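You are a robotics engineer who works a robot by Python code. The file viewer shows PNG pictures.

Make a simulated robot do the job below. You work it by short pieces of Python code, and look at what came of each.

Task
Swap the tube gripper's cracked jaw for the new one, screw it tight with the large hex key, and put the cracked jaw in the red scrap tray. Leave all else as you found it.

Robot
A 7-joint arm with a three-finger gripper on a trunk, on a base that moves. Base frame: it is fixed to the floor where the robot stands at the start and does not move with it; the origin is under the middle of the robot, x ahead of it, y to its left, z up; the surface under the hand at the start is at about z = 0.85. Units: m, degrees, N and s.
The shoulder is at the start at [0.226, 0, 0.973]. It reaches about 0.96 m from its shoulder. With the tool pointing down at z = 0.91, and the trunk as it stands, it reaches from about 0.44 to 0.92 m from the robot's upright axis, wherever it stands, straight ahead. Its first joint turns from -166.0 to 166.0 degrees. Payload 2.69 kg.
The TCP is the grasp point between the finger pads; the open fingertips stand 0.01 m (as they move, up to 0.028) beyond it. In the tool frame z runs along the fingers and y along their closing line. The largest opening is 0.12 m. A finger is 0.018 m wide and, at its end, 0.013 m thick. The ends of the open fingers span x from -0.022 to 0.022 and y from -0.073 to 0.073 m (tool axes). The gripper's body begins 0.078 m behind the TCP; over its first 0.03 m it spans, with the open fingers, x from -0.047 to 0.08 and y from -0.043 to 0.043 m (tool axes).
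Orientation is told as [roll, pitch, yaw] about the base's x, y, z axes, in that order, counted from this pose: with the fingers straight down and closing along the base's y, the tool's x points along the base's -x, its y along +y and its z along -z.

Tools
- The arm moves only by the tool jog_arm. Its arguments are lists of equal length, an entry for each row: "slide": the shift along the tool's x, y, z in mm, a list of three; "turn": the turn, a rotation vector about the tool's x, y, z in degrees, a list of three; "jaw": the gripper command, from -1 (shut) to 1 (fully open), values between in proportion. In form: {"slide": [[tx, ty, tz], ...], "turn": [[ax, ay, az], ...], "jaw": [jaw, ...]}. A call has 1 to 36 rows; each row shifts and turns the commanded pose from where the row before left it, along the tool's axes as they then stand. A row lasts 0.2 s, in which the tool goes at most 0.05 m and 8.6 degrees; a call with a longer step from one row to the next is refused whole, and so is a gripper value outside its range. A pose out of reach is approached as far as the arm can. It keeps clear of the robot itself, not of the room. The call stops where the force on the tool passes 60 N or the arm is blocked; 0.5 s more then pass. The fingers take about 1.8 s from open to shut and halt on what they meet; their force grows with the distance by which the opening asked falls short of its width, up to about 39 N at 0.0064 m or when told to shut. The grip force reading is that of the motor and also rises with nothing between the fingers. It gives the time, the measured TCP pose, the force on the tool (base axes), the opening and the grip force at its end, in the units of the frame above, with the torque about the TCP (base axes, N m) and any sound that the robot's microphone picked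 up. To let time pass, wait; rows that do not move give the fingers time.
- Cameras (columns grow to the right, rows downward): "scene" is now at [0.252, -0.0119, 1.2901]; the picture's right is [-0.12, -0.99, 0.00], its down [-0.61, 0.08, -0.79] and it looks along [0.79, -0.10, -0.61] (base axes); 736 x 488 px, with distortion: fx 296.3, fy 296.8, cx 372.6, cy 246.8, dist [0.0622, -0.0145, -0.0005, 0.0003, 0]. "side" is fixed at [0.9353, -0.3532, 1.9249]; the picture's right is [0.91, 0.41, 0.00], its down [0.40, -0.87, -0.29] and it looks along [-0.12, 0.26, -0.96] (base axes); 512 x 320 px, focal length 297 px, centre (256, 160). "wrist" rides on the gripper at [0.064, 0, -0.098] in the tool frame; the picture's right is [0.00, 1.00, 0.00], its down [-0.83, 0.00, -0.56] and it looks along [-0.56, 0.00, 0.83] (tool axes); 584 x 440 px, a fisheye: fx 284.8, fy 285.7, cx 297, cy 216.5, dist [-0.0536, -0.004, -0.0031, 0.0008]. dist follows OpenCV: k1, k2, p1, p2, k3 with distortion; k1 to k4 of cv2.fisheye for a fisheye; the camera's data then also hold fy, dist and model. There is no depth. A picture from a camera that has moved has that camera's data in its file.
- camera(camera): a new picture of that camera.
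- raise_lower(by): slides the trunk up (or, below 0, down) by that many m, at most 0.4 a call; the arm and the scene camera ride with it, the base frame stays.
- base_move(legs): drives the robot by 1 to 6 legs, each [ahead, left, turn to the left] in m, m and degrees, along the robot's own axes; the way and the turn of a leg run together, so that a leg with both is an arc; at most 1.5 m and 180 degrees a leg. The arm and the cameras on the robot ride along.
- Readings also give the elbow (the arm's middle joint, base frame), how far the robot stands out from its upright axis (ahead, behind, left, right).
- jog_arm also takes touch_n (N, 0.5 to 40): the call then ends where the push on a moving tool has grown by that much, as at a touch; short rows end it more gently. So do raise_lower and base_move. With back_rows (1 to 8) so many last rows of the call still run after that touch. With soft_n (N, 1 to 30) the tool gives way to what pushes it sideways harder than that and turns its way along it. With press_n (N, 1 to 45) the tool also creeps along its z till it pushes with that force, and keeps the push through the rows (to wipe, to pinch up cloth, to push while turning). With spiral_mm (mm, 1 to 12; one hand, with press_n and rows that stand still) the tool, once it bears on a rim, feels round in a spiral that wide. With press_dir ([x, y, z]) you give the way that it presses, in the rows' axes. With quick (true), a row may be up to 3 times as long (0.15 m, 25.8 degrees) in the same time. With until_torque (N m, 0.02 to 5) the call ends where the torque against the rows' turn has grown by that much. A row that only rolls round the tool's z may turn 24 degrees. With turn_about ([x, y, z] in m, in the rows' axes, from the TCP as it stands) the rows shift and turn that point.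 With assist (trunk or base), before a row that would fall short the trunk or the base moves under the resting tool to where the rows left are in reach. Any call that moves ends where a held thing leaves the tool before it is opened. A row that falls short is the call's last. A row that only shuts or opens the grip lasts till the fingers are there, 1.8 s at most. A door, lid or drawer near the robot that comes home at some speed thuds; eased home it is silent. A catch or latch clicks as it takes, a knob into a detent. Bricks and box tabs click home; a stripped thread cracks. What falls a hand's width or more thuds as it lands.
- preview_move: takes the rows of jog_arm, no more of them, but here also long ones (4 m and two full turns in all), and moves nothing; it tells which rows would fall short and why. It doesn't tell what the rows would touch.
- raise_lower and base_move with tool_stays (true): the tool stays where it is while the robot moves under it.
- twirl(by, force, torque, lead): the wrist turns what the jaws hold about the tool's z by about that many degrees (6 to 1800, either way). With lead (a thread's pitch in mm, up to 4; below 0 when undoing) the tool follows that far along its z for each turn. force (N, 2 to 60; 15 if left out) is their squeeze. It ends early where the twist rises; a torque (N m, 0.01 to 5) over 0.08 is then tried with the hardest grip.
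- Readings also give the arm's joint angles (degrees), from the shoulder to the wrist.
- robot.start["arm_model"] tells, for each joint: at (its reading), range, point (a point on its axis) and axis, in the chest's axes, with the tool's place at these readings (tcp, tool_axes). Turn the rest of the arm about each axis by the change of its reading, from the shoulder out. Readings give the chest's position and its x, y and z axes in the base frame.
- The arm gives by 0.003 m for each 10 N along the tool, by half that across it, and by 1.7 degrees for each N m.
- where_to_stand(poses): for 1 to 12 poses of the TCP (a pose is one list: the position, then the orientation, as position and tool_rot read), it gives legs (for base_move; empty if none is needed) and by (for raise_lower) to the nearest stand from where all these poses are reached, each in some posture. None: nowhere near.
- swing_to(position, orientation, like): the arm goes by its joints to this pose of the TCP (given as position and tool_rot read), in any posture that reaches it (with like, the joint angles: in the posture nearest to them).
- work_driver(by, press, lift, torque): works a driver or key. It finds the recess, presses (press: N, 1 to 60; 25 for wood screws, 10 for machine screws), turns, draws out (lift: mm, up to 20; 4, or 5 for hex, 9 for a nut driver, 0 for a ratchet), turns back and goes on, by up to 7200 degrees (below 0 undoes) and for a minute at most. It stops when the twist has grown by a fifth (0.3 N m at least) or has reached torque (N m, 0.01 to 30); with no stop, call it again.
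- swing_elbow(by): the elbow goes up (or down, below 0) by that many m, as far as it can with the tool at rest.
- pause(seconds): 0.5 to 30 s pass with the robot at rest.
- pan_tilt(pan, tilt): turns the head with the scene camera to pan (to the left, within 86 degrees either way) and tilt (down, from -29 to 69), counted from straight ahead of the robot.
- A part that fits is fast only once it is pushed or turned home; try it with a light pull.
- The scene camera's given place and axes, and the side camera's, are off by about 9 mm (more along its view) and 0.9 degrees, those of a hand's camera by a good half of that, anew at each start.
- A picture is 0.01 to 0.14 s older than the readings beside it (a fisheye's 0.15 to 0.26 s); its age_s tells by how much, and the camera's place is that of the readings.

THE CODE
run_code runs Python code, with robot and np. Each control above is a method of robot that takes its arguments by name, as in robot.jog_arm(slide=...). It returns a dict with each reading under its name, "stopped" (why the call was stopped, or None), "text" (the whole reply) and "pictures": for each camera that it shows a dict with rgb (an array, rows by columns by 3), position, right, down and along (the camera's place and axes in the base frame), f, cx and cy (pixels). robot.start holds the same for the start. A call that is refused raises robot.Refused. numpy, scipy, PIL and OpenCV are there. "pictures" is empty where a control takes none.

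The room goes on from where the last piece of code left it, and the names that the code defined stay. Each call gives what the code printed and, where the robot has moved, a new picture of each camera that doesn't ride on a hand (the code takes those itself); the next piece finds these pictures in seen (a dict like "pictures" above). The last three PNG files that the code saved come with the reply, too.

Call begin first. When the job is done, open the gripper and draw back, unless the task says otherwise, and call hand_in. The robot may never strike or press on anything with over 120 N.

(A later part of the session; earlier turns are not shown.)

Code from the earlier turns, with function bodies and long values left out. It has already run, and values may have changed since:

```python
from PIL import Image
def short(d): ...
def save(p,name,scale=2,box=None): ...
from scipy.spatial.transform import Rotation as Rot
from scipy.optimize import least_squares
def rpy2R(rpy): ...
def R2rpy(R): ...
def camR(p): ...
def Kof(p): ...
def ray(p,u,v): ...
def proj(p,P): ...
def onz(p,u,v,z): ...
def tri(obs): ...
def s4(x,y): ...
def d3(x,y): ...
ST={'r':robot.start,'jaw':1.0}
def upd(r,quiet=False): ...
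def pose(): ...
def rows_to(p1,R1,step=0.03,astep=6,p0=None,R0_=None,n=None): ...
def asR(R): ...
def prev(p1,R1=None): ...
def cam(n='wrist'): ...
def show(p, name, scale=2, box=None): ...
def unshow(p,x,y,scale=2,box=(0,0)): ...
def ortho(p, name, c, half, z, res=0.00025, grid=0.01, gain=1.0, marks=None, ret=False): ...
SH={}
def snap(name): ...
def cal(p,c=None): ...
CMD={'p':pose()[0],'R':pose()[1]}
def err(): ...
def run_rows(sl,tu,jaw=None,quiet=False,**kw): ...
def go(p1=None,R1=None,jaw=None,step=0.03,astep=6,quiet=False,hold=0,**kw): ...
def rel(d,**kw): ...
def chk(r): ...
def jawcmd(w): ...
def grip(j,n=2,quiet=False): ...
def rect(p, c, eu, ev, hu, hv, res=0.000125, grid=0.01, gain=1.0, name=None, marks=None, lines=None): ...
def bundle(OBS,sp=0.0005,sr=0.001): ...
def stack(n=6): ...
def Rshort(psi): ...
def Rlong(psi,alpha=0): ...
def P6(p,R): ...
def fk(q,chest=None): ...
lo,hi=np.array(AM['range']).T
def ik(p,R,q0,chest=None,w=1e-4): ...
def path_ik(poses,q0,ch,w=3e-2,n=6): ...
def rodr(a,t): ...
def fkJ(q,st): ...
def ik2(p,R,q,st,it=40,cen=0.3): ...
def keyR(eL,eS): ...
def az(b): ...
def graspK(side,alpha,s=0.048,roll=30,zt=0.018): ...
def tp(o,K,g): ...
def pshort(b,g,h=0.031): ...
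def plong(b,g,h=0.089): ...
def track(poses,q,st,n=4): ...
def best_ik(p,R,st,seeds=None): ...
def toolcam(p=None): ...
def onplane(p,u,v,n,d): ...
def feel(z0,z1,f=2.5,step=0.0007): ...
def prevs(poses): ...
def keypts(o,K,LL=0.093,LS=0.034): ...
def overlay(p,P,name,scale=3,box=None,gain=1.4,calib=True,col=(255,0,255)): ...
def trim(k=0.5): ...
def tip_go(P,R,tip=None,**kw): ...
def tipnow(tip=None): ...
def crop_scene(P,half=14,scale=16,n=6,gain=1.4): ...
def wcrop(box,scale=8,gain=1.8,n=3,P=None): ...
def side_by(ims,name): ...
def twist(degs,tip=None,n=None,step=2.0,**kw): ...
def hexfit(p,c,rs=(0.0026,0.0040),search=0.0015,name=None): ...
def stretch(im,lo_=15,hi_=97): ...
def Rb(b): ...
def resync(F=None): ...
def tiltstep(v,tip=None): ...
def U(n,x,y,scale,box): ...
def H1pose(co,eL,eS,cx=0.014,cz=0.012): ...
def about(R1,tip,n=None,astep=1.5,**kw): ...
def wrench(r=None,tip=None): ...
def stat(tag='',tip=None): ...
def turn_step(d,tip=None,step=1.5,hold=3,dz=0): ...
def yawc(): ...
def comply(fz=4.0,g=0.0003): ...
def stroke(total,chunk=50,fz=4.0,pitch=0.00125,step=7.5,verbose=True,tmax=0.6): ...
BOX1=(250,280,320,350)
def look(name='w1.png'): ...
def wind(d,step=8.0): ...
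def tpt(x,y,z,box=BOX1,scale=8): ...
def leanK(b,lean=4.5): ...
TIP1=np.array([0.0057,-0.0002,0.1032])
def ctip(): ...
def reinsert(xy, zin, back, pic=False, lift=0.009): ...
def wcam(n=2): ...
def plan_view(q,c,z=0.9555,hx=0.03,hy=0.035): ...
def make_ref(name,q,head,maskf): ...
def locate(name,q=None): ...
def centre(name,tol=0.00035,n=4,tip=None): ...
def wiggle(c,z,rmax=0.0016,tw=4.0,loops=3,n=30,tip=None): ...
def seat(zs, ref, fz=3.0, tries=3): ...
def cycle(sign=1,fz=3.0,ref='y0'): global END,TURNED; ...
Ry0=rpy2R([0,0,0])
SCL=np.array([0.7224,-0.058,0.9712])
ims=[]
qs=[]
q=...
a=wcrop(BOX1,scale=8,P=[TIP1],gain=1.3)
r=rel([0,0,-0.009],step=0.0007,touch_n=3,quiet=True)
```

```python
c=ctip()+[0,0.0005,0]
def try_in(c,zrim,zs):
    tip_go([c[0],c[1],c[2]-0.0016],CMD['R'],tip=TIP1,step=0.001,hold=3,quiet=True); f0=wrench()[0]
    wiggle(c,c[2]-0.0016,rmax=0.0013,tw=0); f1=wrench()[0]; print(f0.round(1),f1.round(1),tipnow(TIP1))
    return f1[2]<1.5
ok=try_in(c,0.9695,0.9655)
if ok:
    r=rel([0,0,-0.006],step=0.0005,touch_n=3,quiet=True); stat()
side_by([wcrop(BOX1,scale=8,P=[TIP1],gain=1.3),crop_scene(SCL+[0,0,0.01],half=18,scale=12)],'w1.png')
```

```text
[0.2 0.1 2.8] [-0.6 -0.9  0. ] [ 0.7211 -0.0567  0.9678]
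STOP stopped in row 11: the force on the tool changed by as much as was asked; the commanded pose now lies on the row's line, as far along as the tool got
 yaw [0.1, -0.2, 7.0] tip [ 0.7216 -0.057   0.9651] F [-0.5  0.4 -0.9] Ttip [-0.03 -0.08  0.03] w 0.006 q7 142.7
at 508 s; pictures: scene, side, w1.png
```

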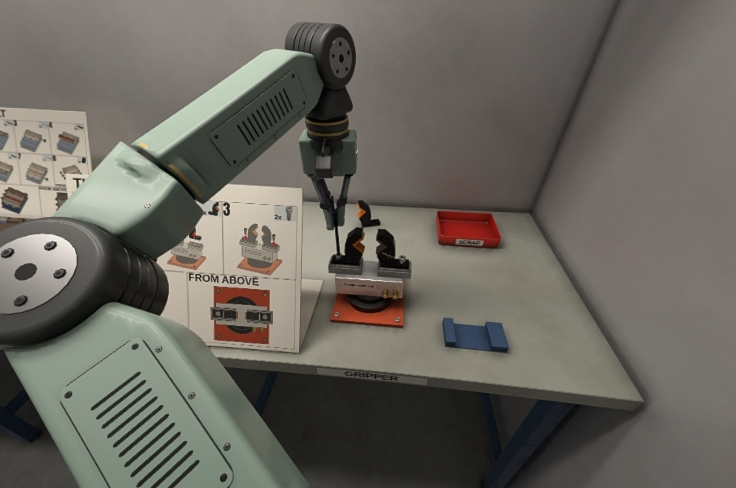

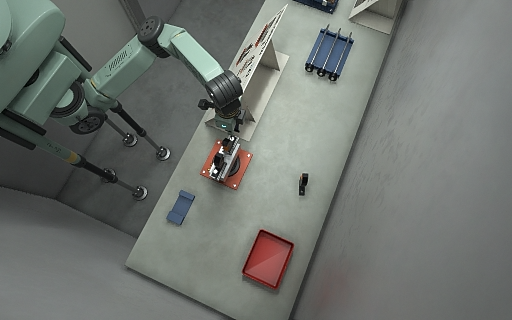

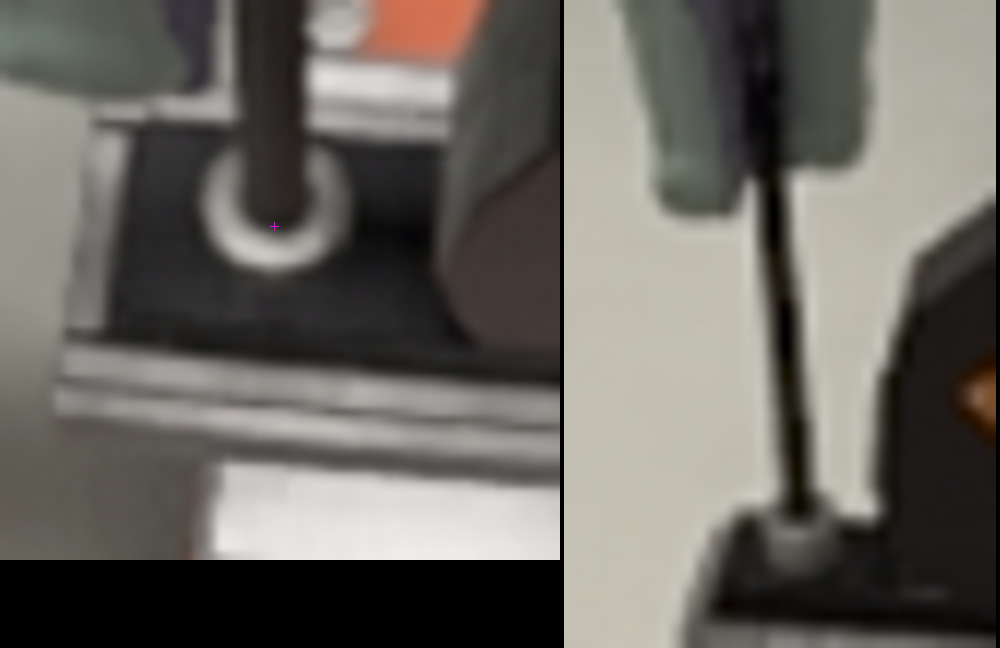

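```python
PARK=dict(tip=ctip().copy(),b=7)
eL,eS=leanK(7,2.5); about(H1pose(np.zeros(3),eL,eS)[1],TIP1); stat()
grip(jawcmd(0.024),4); upd(robot.pause(seconds=1.0),True)
PARK['pose']=(CMD['p'].copy(),CMD['R'].copy())
a=wcrop((220,130,350,380),scale=4,P=[[0.0057,0,0.012],[-0.028,0,0.012],[0.0057,0,0.099]],gain=1.4)
chk(rel([0,0,0.045],step=0.005))
b=wcrop((220,130,350,380),scale=4,gain=1.4)
side_by([a,b],'w1.png')
```

```text
t 508.9 pos [0.733, -0.0551, 1.0682] rot [-0.1, 2.7, 7.0] F [0.8, -0.3, 1.8] T [-0.01, -0.01, 0.01] w 0.006 g 38.0  
 yaw [-0.1, 2.7, 7.0] tip [ 0.7226 -0.0568  0.9654] F [ 0.3 -0.1  2.3] Ttip [ 0.   -0.    0.01] w 0.006 q7 144.0 
t 510.3 pos [0.7333, -0.0548, 1.0673] rot [-0.1, 2.7, 7.0] F [0.3, -0.2, 0.7] T [0.01, -0.03, 0.01] w 0.0242 g 0.0  
t 514.1 pos [0.7316, -0.0545, 1.1134] rot [-0.1, 2.7, 7.0] F [1.0, 0.4, 0.3] T [0.01, 0.01, -0.01] w 0.0242 g 0.2  
    err [-0.1  1.   0.5] [-0.12  0.19  0.  ] elbow [0.437, 0.0585, 1.1921] q [-60.3, 115.0, 70.0, 76.8, 66.6, 115.7, 146.4]
at 514 s; pictures: scene, side, w1.png
```

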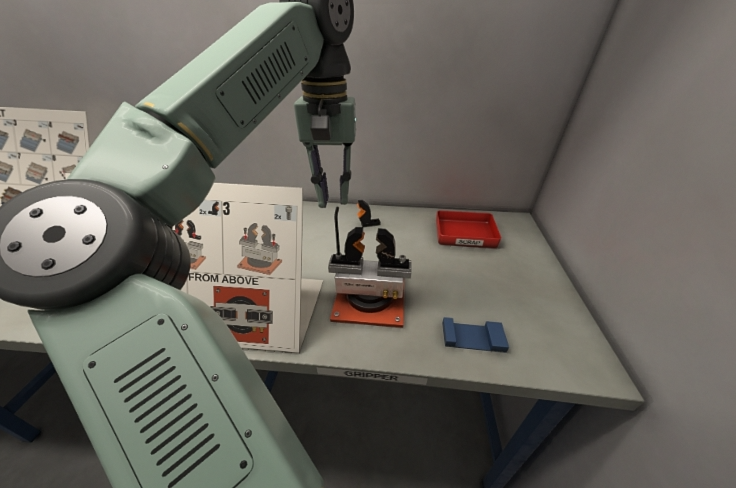

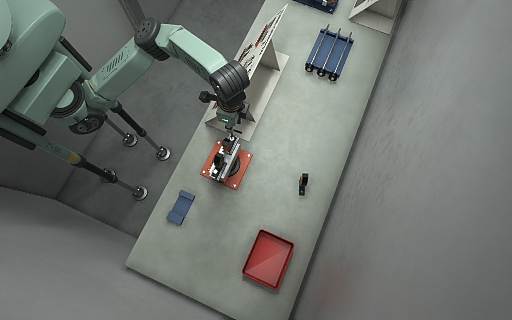

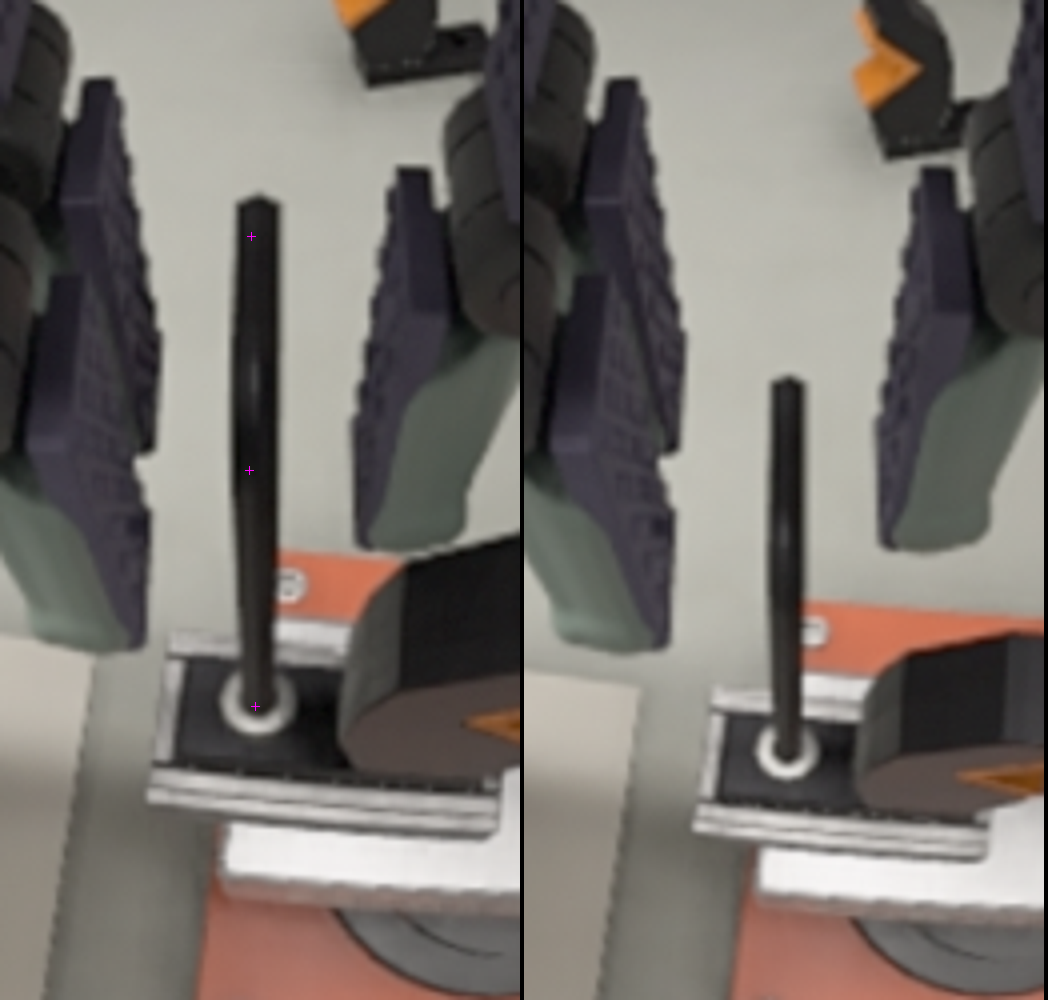

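```python
def segd(a,b,c,d,n=25):
    A=a+np.linspace(0,1,n)[:,None]*(b-a); B=c+np.linspace(0,1,n)[:,None]*(d-c)
    return np.min(np.linalg.norm(A[:,None]-B[None],axis=2))
OBST={'board':(np.array([0.71,-0.005,1.115]),np.array([0.71,0.41,1.115])),'boardedge':(np.array([0.71,-0.005,1.115]),np.array([0.56,-0.005,0.85])),'key':(np.array([0.728,-0.056,1.06]),np.array([0.765,-0.052,1.06])),'jaws':(np.array([0.724,-0.09,1.035]),np.array([0.724,-0.15,1.035]))}
def stand():
    r=ST['r']; x,y,h=r['robot x, y, heading']; return (x,y,h,r['chest position'][2])
def clear(q=None,st=None):
    q=ST['r']['joint angles'] if q is None else q; st=stand() if st is None else st
    ps=fkJ(np.array(q),st)[3]
    return {k:round(float(min(segd(ps[1],ps[3],*v),segd(ps[3],ps[5],*v))),3) for k,v in OBST.items()}
FY=91.1; RJ=rpy2R([0,0,FY])
SCR=np.array([0.7243,-0.1844,0.9712])
JC=SCR+az(FY)*0.0315; JC[2]=1.022; print(JC)
chk(go([0.74,-0.17,1.12],rpy2R([0,0,30]),quiet=True,step=0.02))
chk(go([JC[0],JC[1]-0.01,1.10],RJ,jaw=jawcmd(0.04),step=0.02)); trim(0.5)
chk(go(JC+[0,0,0.05],RJ,step=0.01,quiet=True)); 
r=go(JC,RJ,step=0.005,hold=2); trim(0.5); print(clear())
BOXJ=(200,110,370,330)
J0=wcam(4); side_by([wcrop(BOXJ,scale=4,gain=1.6),crop_scene(JC-[0,0,0.03],half=26,scale=10)],'w1.png')
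```

```text
[ 0.7237 -0.1529  1.022 ]
t 518.3 pos [0.7238, -0.161, 1.101] rot [-0.1, 0.0, 91.1] F [-0.5, -0.2, -0.8] T [0.0, -0.01, 0.04] w 0.0401 g 0.1  
    err [0.1 1.9 1. ] [ 0.  -0.1  0. ] elbow [0.443, 0.0409, 1.2172] q [-56.6, 118.9, 72.0, 87.9, 60.5, 106.6, 48.1]
t 522.2 pos [0.7238, -0.1526, 1.0211] rot [-0.1, 0.2, 90.9] F [0.2, 0.4, 0.0] T [0.01, 0.02, 0.01] w 0.0401 g 0.0  
    err [ 0.1  0.3 -0.9] [-0.2 -0.1 -0.2] elbow [0.4454, 0.0627, 1.176] q [-59.5, 112.9, 75.9, 96.8, 65.2, 100.1, 46.2]
{'board': 0.16, 'boardedge': 0.16, 'key': 0.197, 'jaws': 0.214}
at 522 s; pictures: scene, side, w1.png
```

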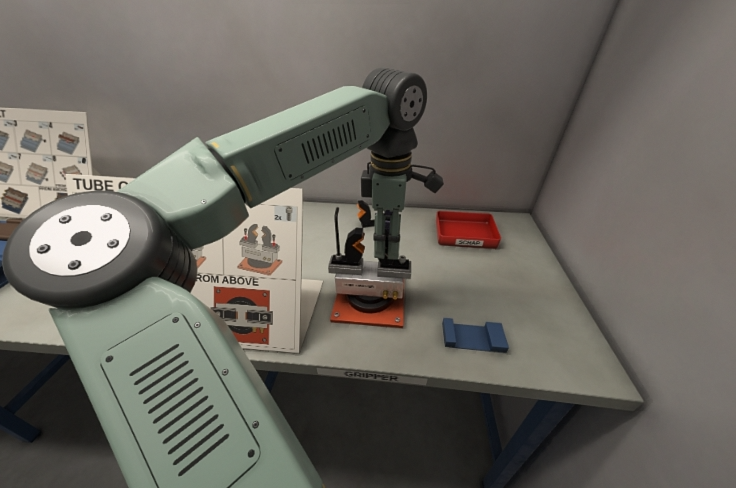

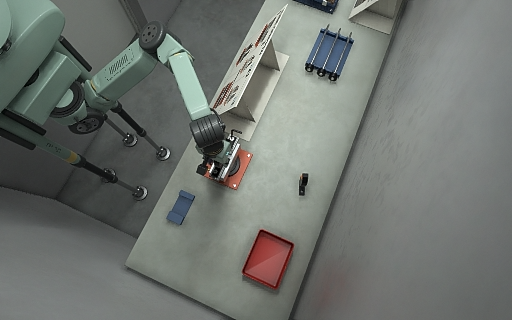

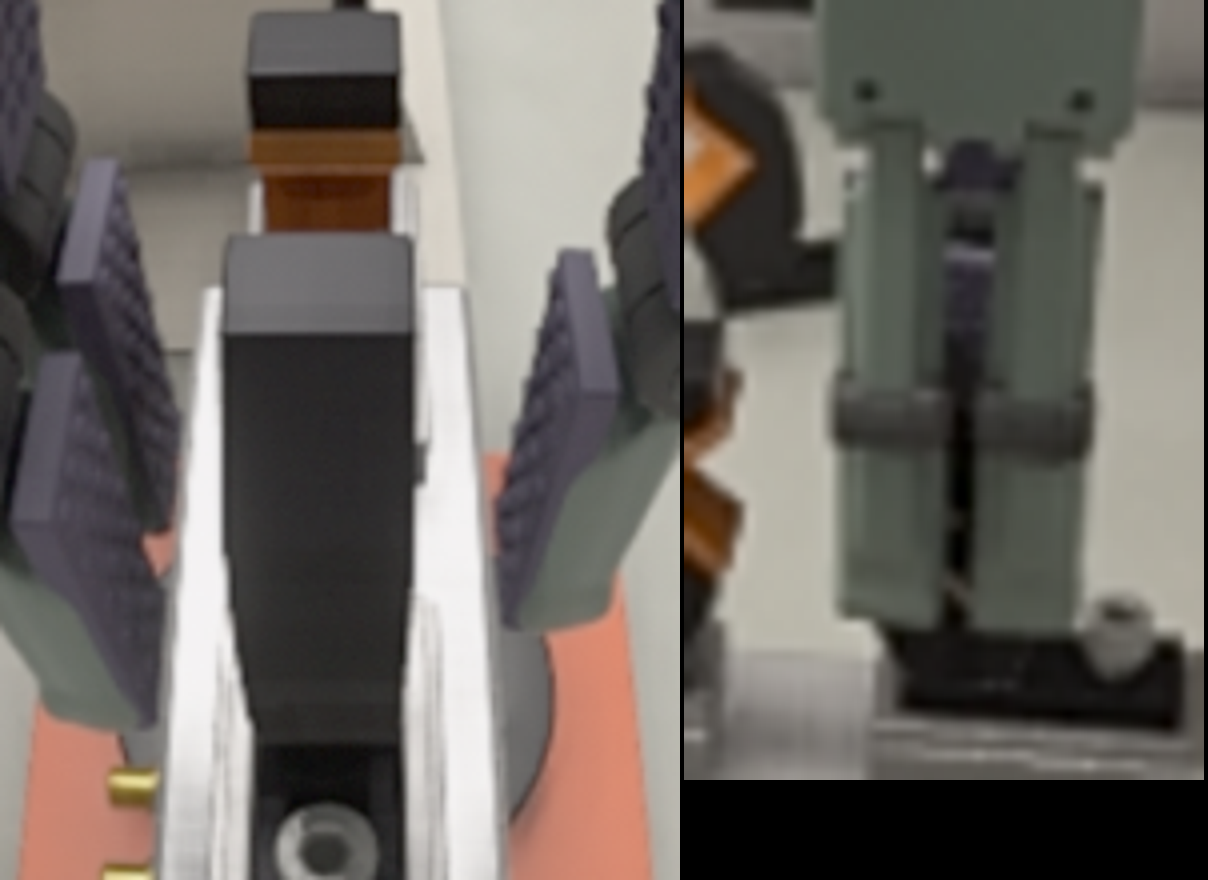

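```python
rel(CMD['R']@np.array([0,0.001,0]),quiet=True,hold=1)
grip(jawcmd(0.022),2); grip(-1,4); print(ST['r'].get('mean force'))
F=np.array(ST['r'].get('mean force',ST['r']['wrist_force'])); rel(F*[0.00015,0.00015,0.0003],quiet=True,hold=4); print(ST['r'].get('mean force'),ST['r']['torque'])
BOXJ=(200,130,370,390)
JSEAT=dict(cmd=(CMD['p'].copy(),CMD['R'].copy()),meas=pose(),pic=wcam(4)); print(JSEAT['cmd'][0],JSEAT['meas'][0],ST['r']['tool_rot'])
a=wcrop(BOXJ,scale=3,gain=1.6)
r=rel([0,0,0.008],step=0.0008,touch_n=6,hold=3); print(r.get('mean force'))
b=wcrop(BOXJ,scale=3,gain=1.6)
side_by([a,b,crop_scene(JC-[0,0,0.045],half=26,scale=10)],'w1.png')
```

```text
t 523.7 pos [0.7235, -0.1541, 1.0223] rot [0.1, 0.1, 90.8] F [0.0, -0.3, 0.1] T [-0.01, -0.04, 0.03] w 0.0219 g 0.0  
t 525.3 pos [0.7236, -0.1541, 1.0223] rot [0.1, 0.1, 90.8] F [0.6, 0.4, 0.6] T [0.01, -0.01, 0.03] w 0.02 g 39.0  
[0.23, 0.12, 0.26]
[0.37, 0.08, -0.01] [0.0, -0.02, 0.0]
[ 0.7228 -0.1528  1.0216] [ 0.7236 -0.1541  1.0223] [0.1, 0.1, 90.8]
t 529.4 pos [0.7244, -0.1534, 1.0291] rot [0.1, 0.1, 90.8] F [-0.5, -0.5, -4.3] T [0.0, -0.04, 0.02] w 0.02 g 39.1  
    err [ 1.6 -0.6 -0.5] [-0.05  0.12 -0.25] elbow [0.4425, 0.0584, 1.1841] q [-59.4, 113.4, 75.4, 96.1, 64.6, 100.8, 46.5]
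[-0.09, -0.08, -4.04]
at 529 s; pictures: scene, side, w1.png
```

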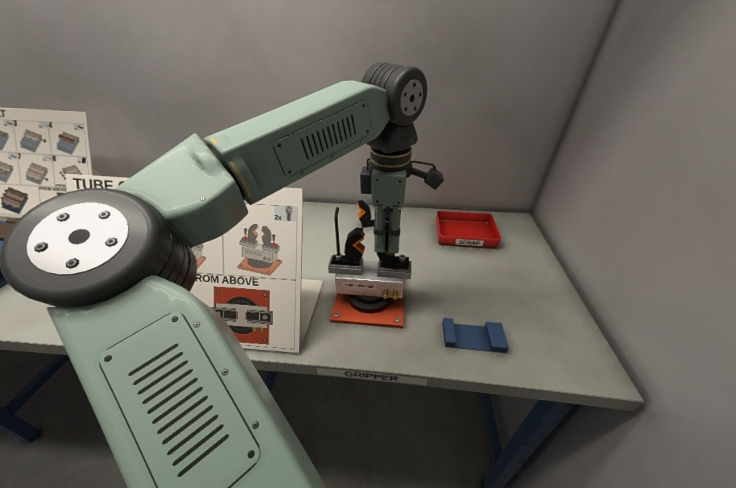

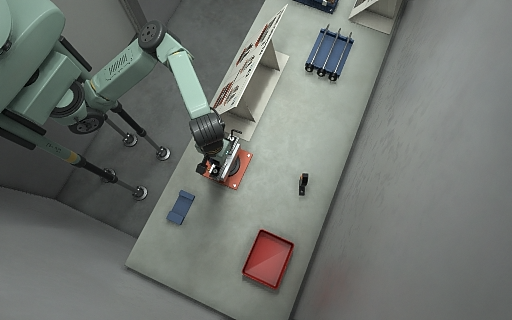

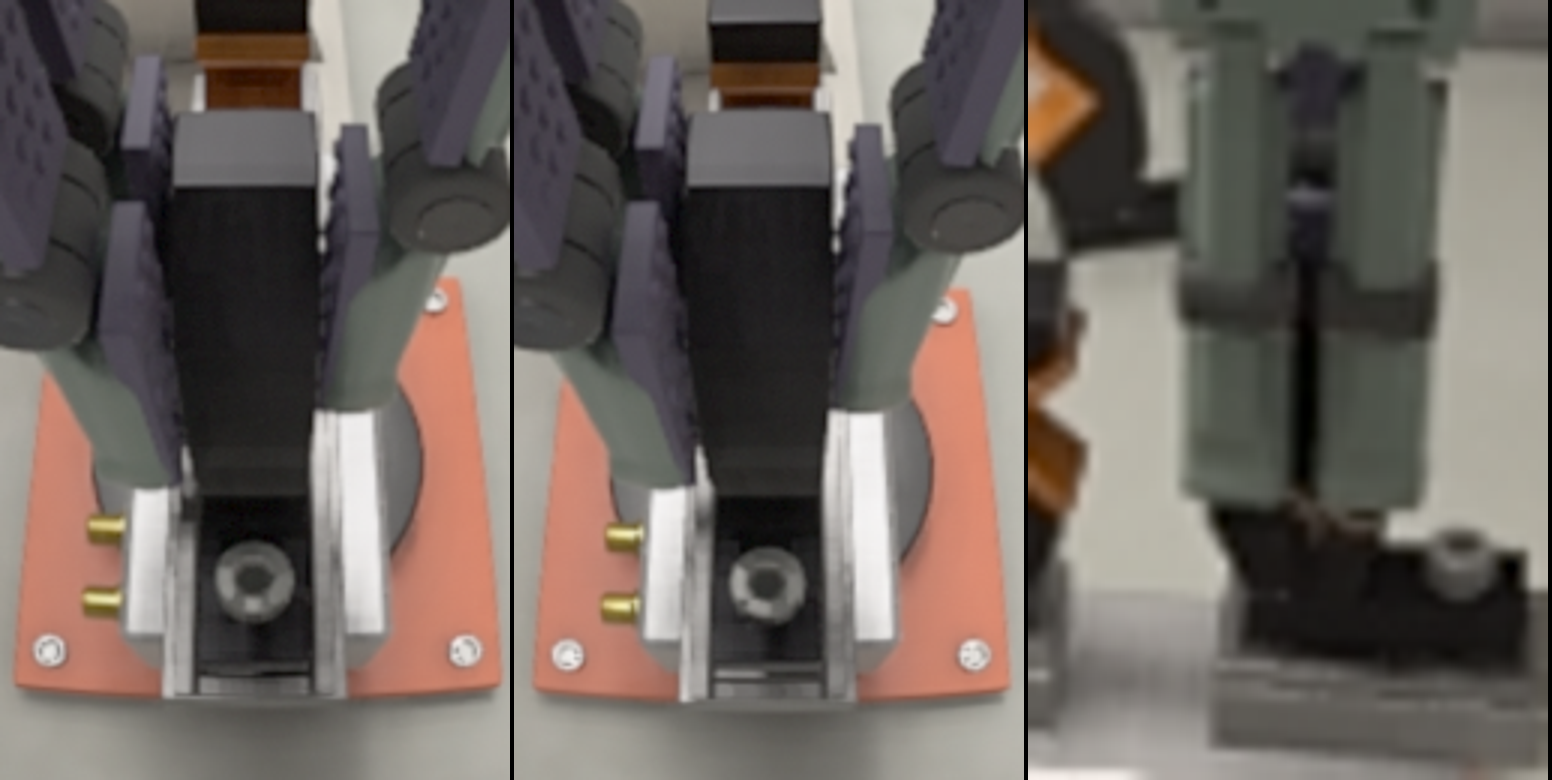

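```python
r=rel([0,0,0.010],step=0.001,touch_n=4,hold=3); print(r.get('mean force'))
if not r['bad']:
    r=rel([0,0,0.012],step=0.003,hold=3); print(r.get('mean force'))
b=wcrop(BOXJ,scale=3,gain=1.6)
side_by([b,crop_scene(JC-[0,0,0.045],half=30,scale=9)],'w1.png')
```

```text
t 532.4 pos [0.7226, -0.1534, 1.0389] rot [0.1, 0.1, 90.8] F [-0.1, -0.6, -4.5] T [0.02, 0.03, -0.05] w 0.02 g 38.9  
    err [-0.2 -0.6 -0.7] [-0.05  0.12 -0.25] elbow [0.4426, 0.0573, 1.1875] q [-59.3, 114.1, 74.6, 95.1, 63.9, 101.8, 46.8]
[-0.2, -0.03, -4.2]
t 534.1 pos [0.7228, -0.1529, 1.0518] rot [0.1, 0.1, 90.8] F [0.2, -0.1, -4.4] T [-0.02, 0.0, -0.01] w 0.02 g 38.7  
    err [ 0.  -0.1  0.2] [-0.05  0.12 -0.25] elbow [0.4434, 0.0562, 1.1898] q [-58.9, 115.0, 73.9, 93.7, 63.2, 102.9, 47.2]
[0.11, 0.21, -3.86]
at 534 s; pictures: scene, side, w1.png
```

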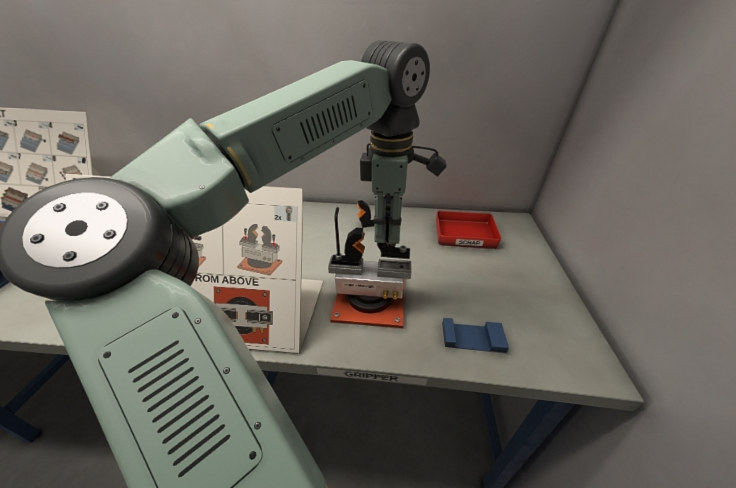

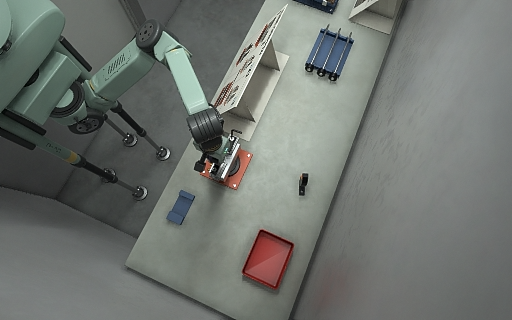

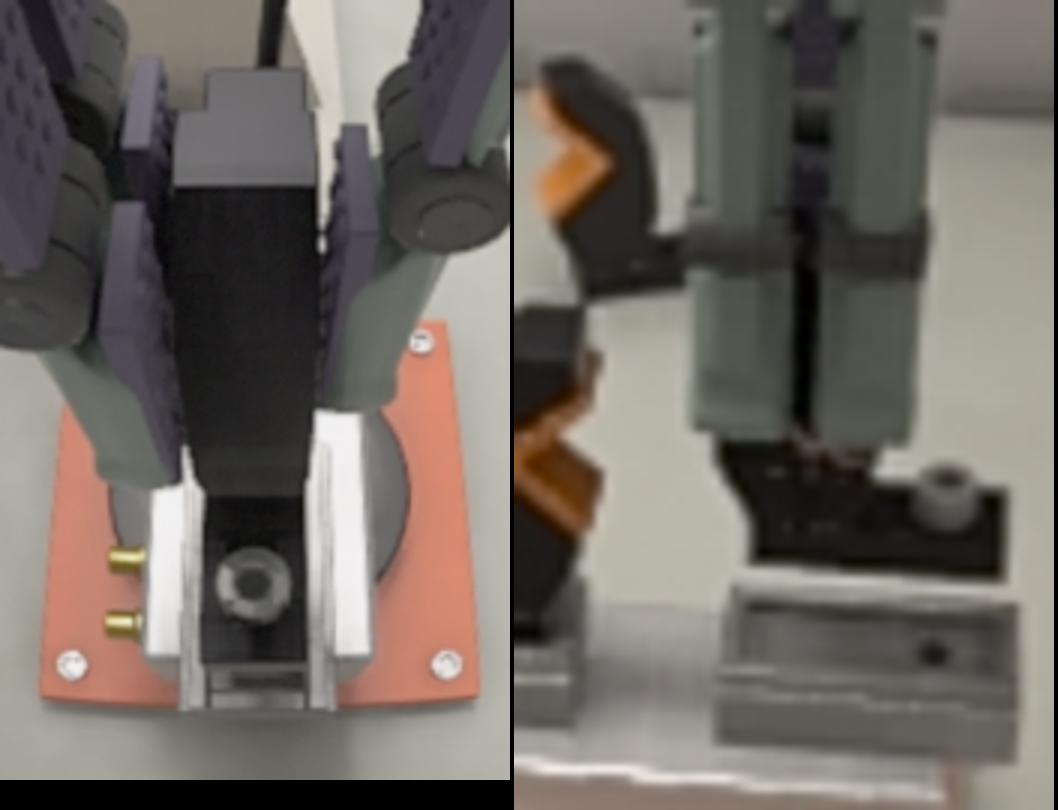

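```python
chk(go([0.735,-0.25,1.055],RJ,step=0.015,quiet=True))
chk(go([0.765,-0.31,1.0],RJ,step=0.015,quiet=True))
chk(go([0.765,-0.31,0.935],RJ,step=0.008,hold=2)); trim(0.5)
r=rel([0,0,-0.025],step=0.0008,touch_n=4); 
upd(robot.pause(seconds=0.6)); print(ST['r'].get('mean force'))
b=wcrop(BOXJ,scale=3,gain=1.6)
side_by([b,crop_scene(np.array([0.765,-0.32,0.87]),half=30,scale=9)],'w1.png')
```

```text
t 540.0 pos [0.7645, -0.3113, 0.9347] rot [0.1, 0.1, 90.8] F [0.5, -0.4, -4.1] T [0.02, -0.01, -0.01] w 0.02 g 39.2  
    err [-0.5 -1.3 -0.3] [-0.1  0.1 -0.3] elbow [0.5393, -0.0271, 1.1494] q [-36.9, 109.3, 87.9, 92.5, 70.4, 91.2, 32.5]
t 545.0 pos [0.7654, -0.3098, 0.9216] rot [0.2, 0.1, 90.8] F [0.3, 0.0, -2.0] T [-0.01, 0.0, -0.01] w 0.02 g 38.9 STOP: stopped in row 23: the force on the tool changed by as much as was asked; the commanded pose now lies on the row's line, as far along as the tool got
    err [ 0.  -0.  -0.6] [0. 0. 0.] elbow [0.5411, -0.0254, 1.1431] q [-37.0, 108.3, 88.8, 93.3, 71.4, 90.1, 32.1]
t 545.6 pos [0.7633, -0.3097, 0.9202] rot [0.1, 0.1, 90.8] F [0.4, -0.2, -2.6] T [0.01, -0.03, -0.01] w 0.02 g 38.6  
[0.1, 0.2, -2.59]
at 546 s; pictures: scene, side, w1.png
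```

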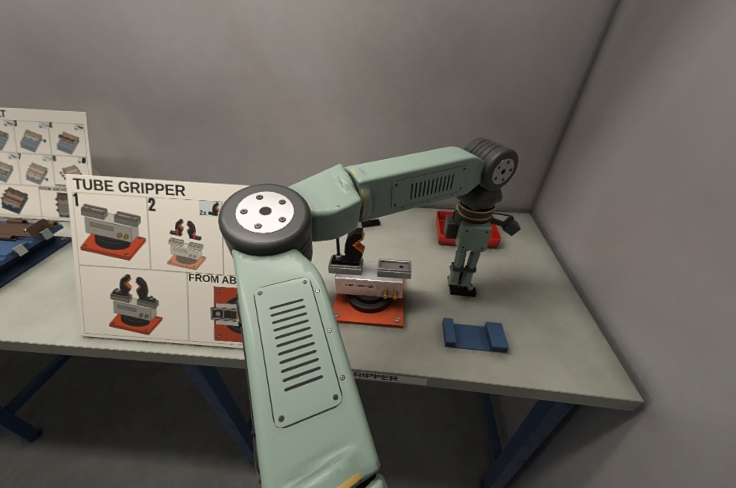

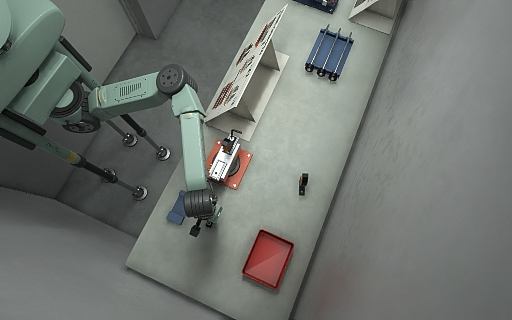

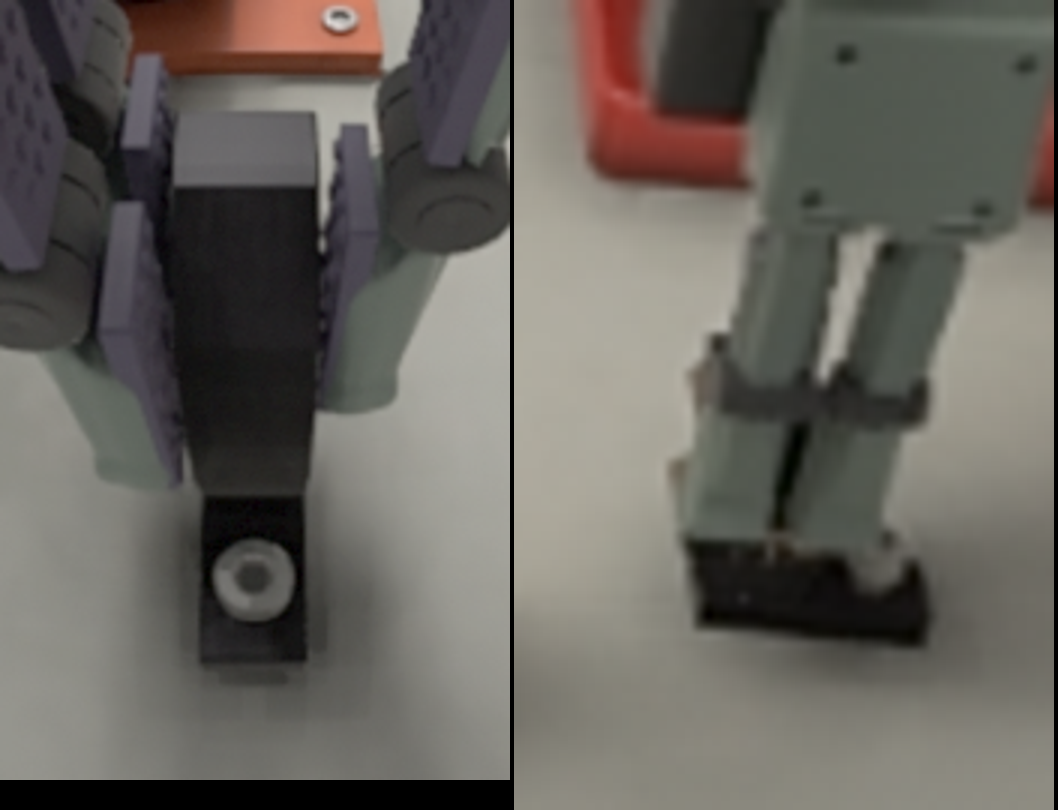

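```python
for i in range(4):
    r=rel([0,0,-0.0007],hold=4,quiet=True); F=r['mean force']; print(r['position'],F)
    if F[2]>-0.3: break
OLD=dict(cmd=(CMD['p'].copy(),CMD['R'].copy()),meas=pose(),pic=wcam(4))
grip(jawcmd(0.04),3)
OLD['open']=wcam(4)
a=wcrop(BOXJ,scale=3,gain=1.6)
chk(rel([0,0,0.06],step=0.008))
side_by([a,wcrop(BOXJ,scale=3,gain=1.6),crop_scene(np.array([0.765,-0.32,0.87]),half=30,scale=9)],'w1.png')
```

```text
[0.7633, -0.3097, 0.9202] [0.52, -0.19, -2.86]
[0.7649, -0.3106, 0.9207] [-1.29, 0.05, 0.02]
t 549.4 pos [0.765, -0.3105, 0.9207] rot [0.4, 0.1, 90.9] F [-0.4, 0.1, -0.4] T [0.02, 0.03, -0.02] w 0.0401 g 0.0  
t 551.4 pos [0.7659, -0.3105, 0.9814] rot [0.4, 0.2, 90.9] F [0.5, -0.5, 0.1] T [-0.02, -0.02, 0.01] w 0.0401 g 0.1  
    err [ 0.5 -0.7  0.6] [-0.1  0.2  0.1] elbow [0.5366, -0.0355, 1.1736] q [-36.3, 112.2, 84.9, 88.8, 67.3, 95.3, 34.0]
at 551 s; pictures: scene, side, w1.png
```

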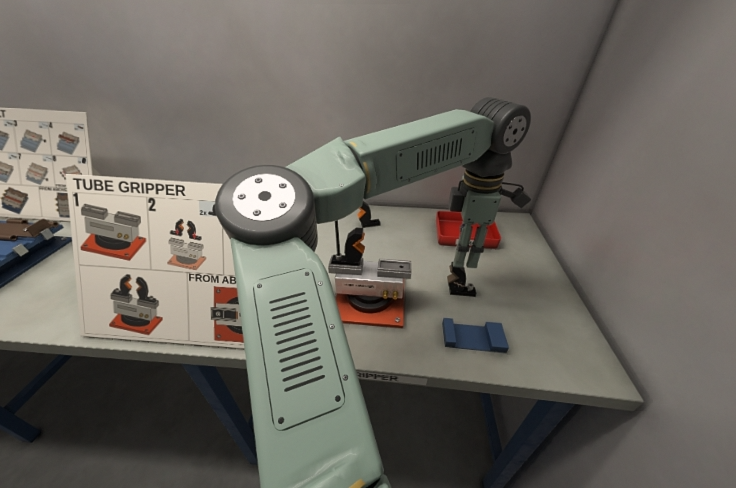

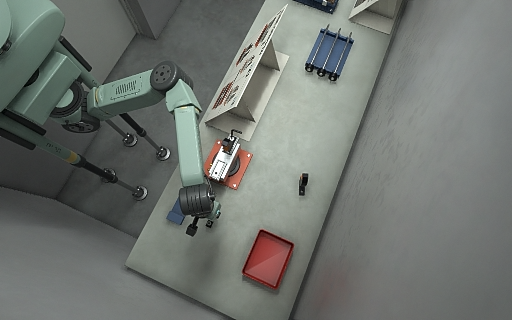

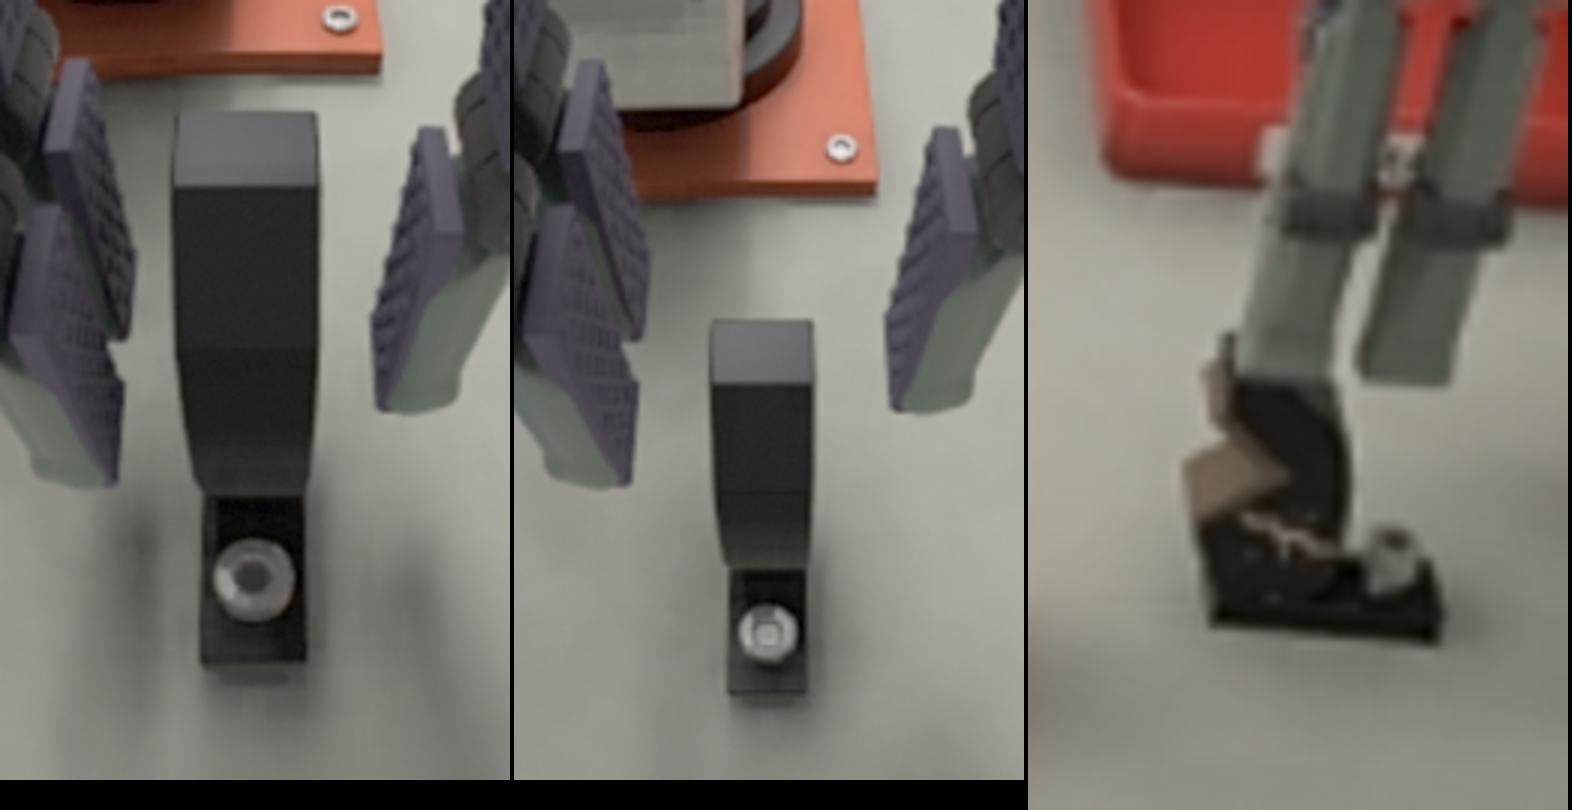

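```python
a=onz(*unshow(cal(SH['s1']),693,778,4,(180,80)),0.85); b=onz(*unshow(cal(SH['s1']),808,796,4,(180,80)),0.85)
c=onz(*unshow(cal(SH['f5']),347,268),0.85); d=onz(*unshow(cal(SH['f5']),413,247),0.85); print(a,b,c,d)
v=(c-d); print(np.degrees(np.arctan2(v[1],v[0])))
NY=np.degrees(np.arctan2(v[1],v[0])); NJ=c-az(NY)*0.0105+az(NY-90)*0.01; NJ[2]=0.9207; print(NJ)
qn=np.array(ST['r']['joint angles'])
for st in [(0.16,-0.2,0,1.03),(0.18,-0.27,0,1.03),(0.2,-0.27,10,1.03),(0.2,-0.27,20,1.03),(0.2,-0.27,30,1.03)]:
    q,e,ps=ik2(NJ,rpy2R([0,0,NY]),qn,st,it=50,cen=0.0); print(st,q.round(0),round(e,3),ps[3].round(2),clear(q,st))
    q,e,ps=ik2(NJ+[0,0,0.08],rpy2R([0,0,NY]),qn,st,it=50,cen=0.0); print(st,q.round(0),round(e,3),ps[3].round(2),clear(q,st))
```

```text
[ 0.9998 -0.0641  0.85  ] [ 1.0227 -0.1127  0.85  ] [ 1.0012 -0.0625  0.85  ] [ 1.0207 -0.1128  0.85  ]
111.2024379765634
[ 1.0144 -0.0687  0.9207]
(0.16, -0.2, 0, 1.03) [-43. 105.  93.  60.  76.  95.  51.] 0.0 [0.66 0.01 1.12] {'board': 0.01, 'boardedge': 0.01, 'key': 0.08, 'jaws': 0.125}
(0.16, -0.2, 0, 1.03) [-39. 110.  91.  52.  74. 102.  54.] 0.0 [ 0.67 -0.01  1.15] {'board': 0.049, 'boardedge': 0.049, 'key': 0.111, 'jaws': 0.147}
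(0.18, -0.27, 0, 1.03) [-49. 104.  92.  61.  76.  95.  57.] 0.0 [ 0.66 -0.03  1.12] {'board': 0.03, 'boardedge': 0.03, 'key': 0.068, 'jaws': 0.104}
(0.18, -0.27, 0, 1.03) [-46. 110.  90.  53.  74. 102.  60.] 0.0 [ 0.66 -0.05  1.15] {'board': 0.067, 'boardedge': 0.067, 'key': 0.104, 'jaws': 0.133}
(0.2, -0.27, 10, 1.03) [-41. 105.  91.  70.  75.  94.  50.] 0.0 [0.66 0.02 1.12] {'board': 0.014, 'boardedge': 0.017, 'key': 0.085, 'jaws': 0.131}
(0.2, -0.27, 10, 1.03) [-39. 111.  88.  63.  72. 101.  52.] 0.0 [ 0.67 -0.    1.16] {'board': 0.052, 'boardedge': 0.052, 'key': 0.119, 'jaws': 0.15}
(0.2, -0.27, 20, 1.03) [-27. 106.  92.  70.  74.  93.  46.] 0.0 [0.67 0.04 1.13] {'board': 0.017, 'boardedge': 0.033, 'key': 0.095, 'jaws': 0.145}
(0.2, -0.27, 20, 1.03) [-25. 111.  89.  63.  71. 100.  49.] 0.0 [0.67 0.02 1.16] {'board': 0.053, 'boardedge': 0.056, 'key': 0.128, 'jaws': 0.159}
(0.2, -0.27, 30, 1.03) [-12. 106.  94.  67.  74.  93.  45.] 0.0 [0.67 0.05 1.13] {'board': 0.017, 'boardedge': 0.042, 'key': 0.1, 'jaws': 0.151}
(0.2, -0.27, 30, 1.03) [-10. 111.  91.  59.  71. 100.  48.] 0.0 [0.67 0.03 1.16] {'board': 0.053, 'boardedge': 0.058, 'key': 0.132, 'jaws': 0.167}
at 551 s; pictures: none, as the robot has not moved
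```

```python
def ik_q2(p,R,q,st,q2):
    def f(x):
        qq=np.r_[x[0],q2,x[1:]]; a,B,J,ps=fkJ(qq,st); return np.r_[p-a,0.3*Rot.from_matrix(R@B.T).as_rotvec()]
    idx=[0,2,3,4,5,6]; s=least_squares(f,np.clip(q[idx],lo[idx]+1,hi[idx]-1),bounds=(lo[idx],hi[idx])); qq=np.r_[s.x[0],q2,s.x[1:]]
    return qq,np.linalg.norm(s.fun),fkJ(qq,st)[3]
for st in [(0.13,-0.27,0,1.03),(0.16,-0.27,0,1.03),(0.16,-0.27,-15,1.03),(0.19,-0.27,-15,1.03),(0.19,-0.27,-30,1.03)]:
    for q2 in (105,112,120):
        q,e,ps=ik_q2(NJ,rpy2R([0,0,NY]),qn,st,q2); print(st,q.round(0),round(e,3),ps[3].round(2),clear(q,st))
```

```text
(0.13, -0.27, 0, 1.03) [-36. 105. 102.  38.  71.  95.  67.] 0.0 [ 0.66 -0.09  1.12] {'board': 0.084, 'boardedge': 0.084, 'key': 0.072, 'jaws': 0.088}
(0.13, -0.27, 0, 1.03) [-33. 112. 125.  38.  49.  88.  71.] 0.0 [ 0.66 -0.11  1.15] {'board': 0.103, 'boardedge': 0.103, 'key': 0.099, 'jaws': 0.113}
(0.13, -0.27, 0, 1.03) [-29. 120. 147.  45.  29.  80.  75.] 0.009 [ 0.65 -0.13  1.18] {'board': 0.128, 'boardedge': 0.128, 'key': 0.128, 'jaws': 0.143}
(0.16, -0.27, 0, 1.03) [-45. 105.  96.  53.  74.  94.  60.] 0.0 [ 0.65 -0.05  1.12] {'board': 0.049, 'boardedge': 0.049, 'key': 0.067, 'jaws': 0.099}
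(0.16, -0.27, 0, 1.03) [-43. 112. 111.  53.  60.  88.  63.] 0.0 [ 0.65 -0.06  1.15] {'board': 0.071, 'boardedge': 0.071, 'key': 0.094, 'jaws': 0.122}
(0.16, -0.27, 0, 1.03) [-38. 120. 132.  53.  41.  80.  69.] 0.0 [ 0.66 -0.09  1.19] {'board': 0.109, 'boardedge': 0.109, 'key': 0.123, 'jaws': 0.148}
(0.16, -0.27, -15, 1.03) [-57. 105. 101.  40.  72.  95.  72.] 0.0 [ 0.66 -0.12  1.12] {'board': 0.107, 'boardedge': 0.107, 'key': 0.084, 'jaws': 0.088}
(0.16, -0.27, -15, 1.03) [-54. 112. 123.  40.  51.  88.  75.] 0.0 [ 0.66 -0.14  1.15] {'board': 0.125, 'boardedge': 0.125, 'key': 0.11, 'jaws': 0.114}
(0.16, -0.27, -15, 1.03) [-49. 120. 147.  45.  29.  80.  80.] 0.008 [ 0.66 -0.16  1.18] {'board': 0.15, 'boardedge': 0.15, 'key': 0.138, 'jaws': 0.144}
(0.19, -0.27, -15, 1.03) [-65. 105.  96.  54.  75.  94.  65.] 0.0 [ 0.65 -0.08  1.12] {'board': 0.076, 'boardedge': 0.076, 'key': 0.071, 'jaws': 0.092}
(0.19, -0.27, -15, 1.03) [-64. 112. 111.  54.  60.  88.  68.] 0.0 [ 0.65 -0.1   1.15] {'board': 0.095, 'boardedge': 0.095, 'key': 0.1, 'jaws': 0.119}
(0.19, -0.27, -15, 1.03) [-58. 120. 131.  54.  41.  80.  74.] 0.0 [ 0.66 -0.13  1.19] {'board': 0.13, 'boardedge': 0.13, 'key': 0.131, 'jaws': 0.148}
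(0.19, -0.27, -30, 1.03) [-70. 105. 109.  28.  66.  95.  82.] 0.0 [ 0.67 -0.18  1.11] {'board': 0.158, 'boardedge': 0.158, 'key': 0.117, 'jaws': 0.085}
(0.19, -0.27, -30, 1.03) [-64. 112. 147.  28.  30.  88.  88.] 0.0 [ 0.68 -0.2   1.14] {'board': 0.176, 'boardedge': 0.176, 'key': 0.138, 'jaws': 0.111}
(0.19, -0.27, -30, 1.03) [-69. 120. 147.  45.  29.  79.  84.] 0.019 [ 0.65 -0.19  1.18] {'board': 0.171, 'boardedge': 0.171, 'key': 0.149, 'jaws': 0.144}
at 551 s; pictures: none, as the robot has not moved
```

```python
def base_to(x,y,h,stay=True):
    bx,by,bh=ST['r']['robot x, y, heading']; d=Rot.from_euler('z',-bh,degrees=True).apply([x-bx,y-by,0]); legs=[]
    if np.hypot(d[0],d[1])>0.004: legs.append([float(d[0]),float(d[1]),0])
    if abs(h-bh)>0.8: legs.append([0,0,float(h-bh)])
    r=upd(robot.base_move(legs=legs,tool_stays=stay)); print('   ',r['joint angles'],r['robot x, y, heading'],r['elbow'],r['text'].split('\n')[-1],clear()); resync(); return r
def elbow(by):
    r=upd(robot.swing_elbow(by=by),True); print('   elbow',r['elbow'],r['joint angles'],clear()); return r
chk(go([0.85,-0.36,1.03],RJ,step=0.02))
elbow(0.04)
base_to(0.10,-0.27,-20)
chk(go([0.93,-0.30,1.03],RJ,step=0.02)); print(clear())
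base_to(0.19,-0.27,-20)
upd(robot.pan_tilt(pan=25,tilt=42),True)
```

```text
t 553.0 pos [0.8495, -0.3597, 1.0292] rot [0.4, 0.1, 91.5] F [0.3, -0.1, 0.5] T [-0.02, 0.01, 0.0] w 0.0401 g 0.1  
    err [-0.5  0.3 -0.8] [-0.11  0.4   0.4 ] elbow [0.5736, -0.1443, 1.1725] q [-16.0, 113.2, 89.7, 56.4, 70.2, 103.0, 45.5]
   elbow [0.557, -0.1577, 1.2117] [-14.8, 121.8, 106.3, 56.6, 55.0, 95.2, 49.3] {'board': 0.236, 'boardedge': 0.236, 'key': 0.243, 'jaws': 0.219}
t 559.8 pos [0.8504, -0.3611, 1.0286] rot [-0.1, -0.3, 91.2] F [0.1, 0.1, -0.6] T [-0.03, 0.01, 0.0] w 0.0401 g 0.2  
    [-64.7, 122.0, 89.8, 82.8, 58.5, 94.1, 49.5] [0.1006, -0.2717, -19.9] [0.5528, -0.161, 1.2223] head pan, tilt: [8.0, 37.9] {'board': 0.243, 'boardedge': 0.243, 'key': 0.252, 'jaws': 0.228}
t 561.4 pos [0.9288, -0.3, 1.0311] rot [0.2, -0.1, 91.2] F [-0.2, -0.6, 0.4] T [0.04, -0.03, -0.03] w 0.0401 g 0.1  
    err [-1.2  0.   1.1] [0.1 0.2 0.1] elbow [0.5997, -0.1853, 1.1729] q [-55.9, 113.7, 89.4, 58.1, 69.7, 103.0, 64.1]
{'board': 0.216, 'boardedge': 0.216, 'key': 0.21, 'jaws': 0.179}
t 563.7 pos [0.9293, -0.2991, 1.0321] rot [-0.1, 0.0, 91.3] F [0.3, 0.0, -0.5] T [0.03, -0.01, -0.01] w 0.0401 g 0.1  
    [-71.9, 116.1, 82.2, 84.4, 64.5, 99.5, 52.3] [0.1848, -0.2712, -19.7] [0.6252, -0.1138, 1.1941] head pan, tilt: [8.0, 37.9] {'board': 0.162, 'boardedge': 0.162, 'key': 0.177, 'jaws': 0.177}
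at 565 s; pictures: scene, side
```

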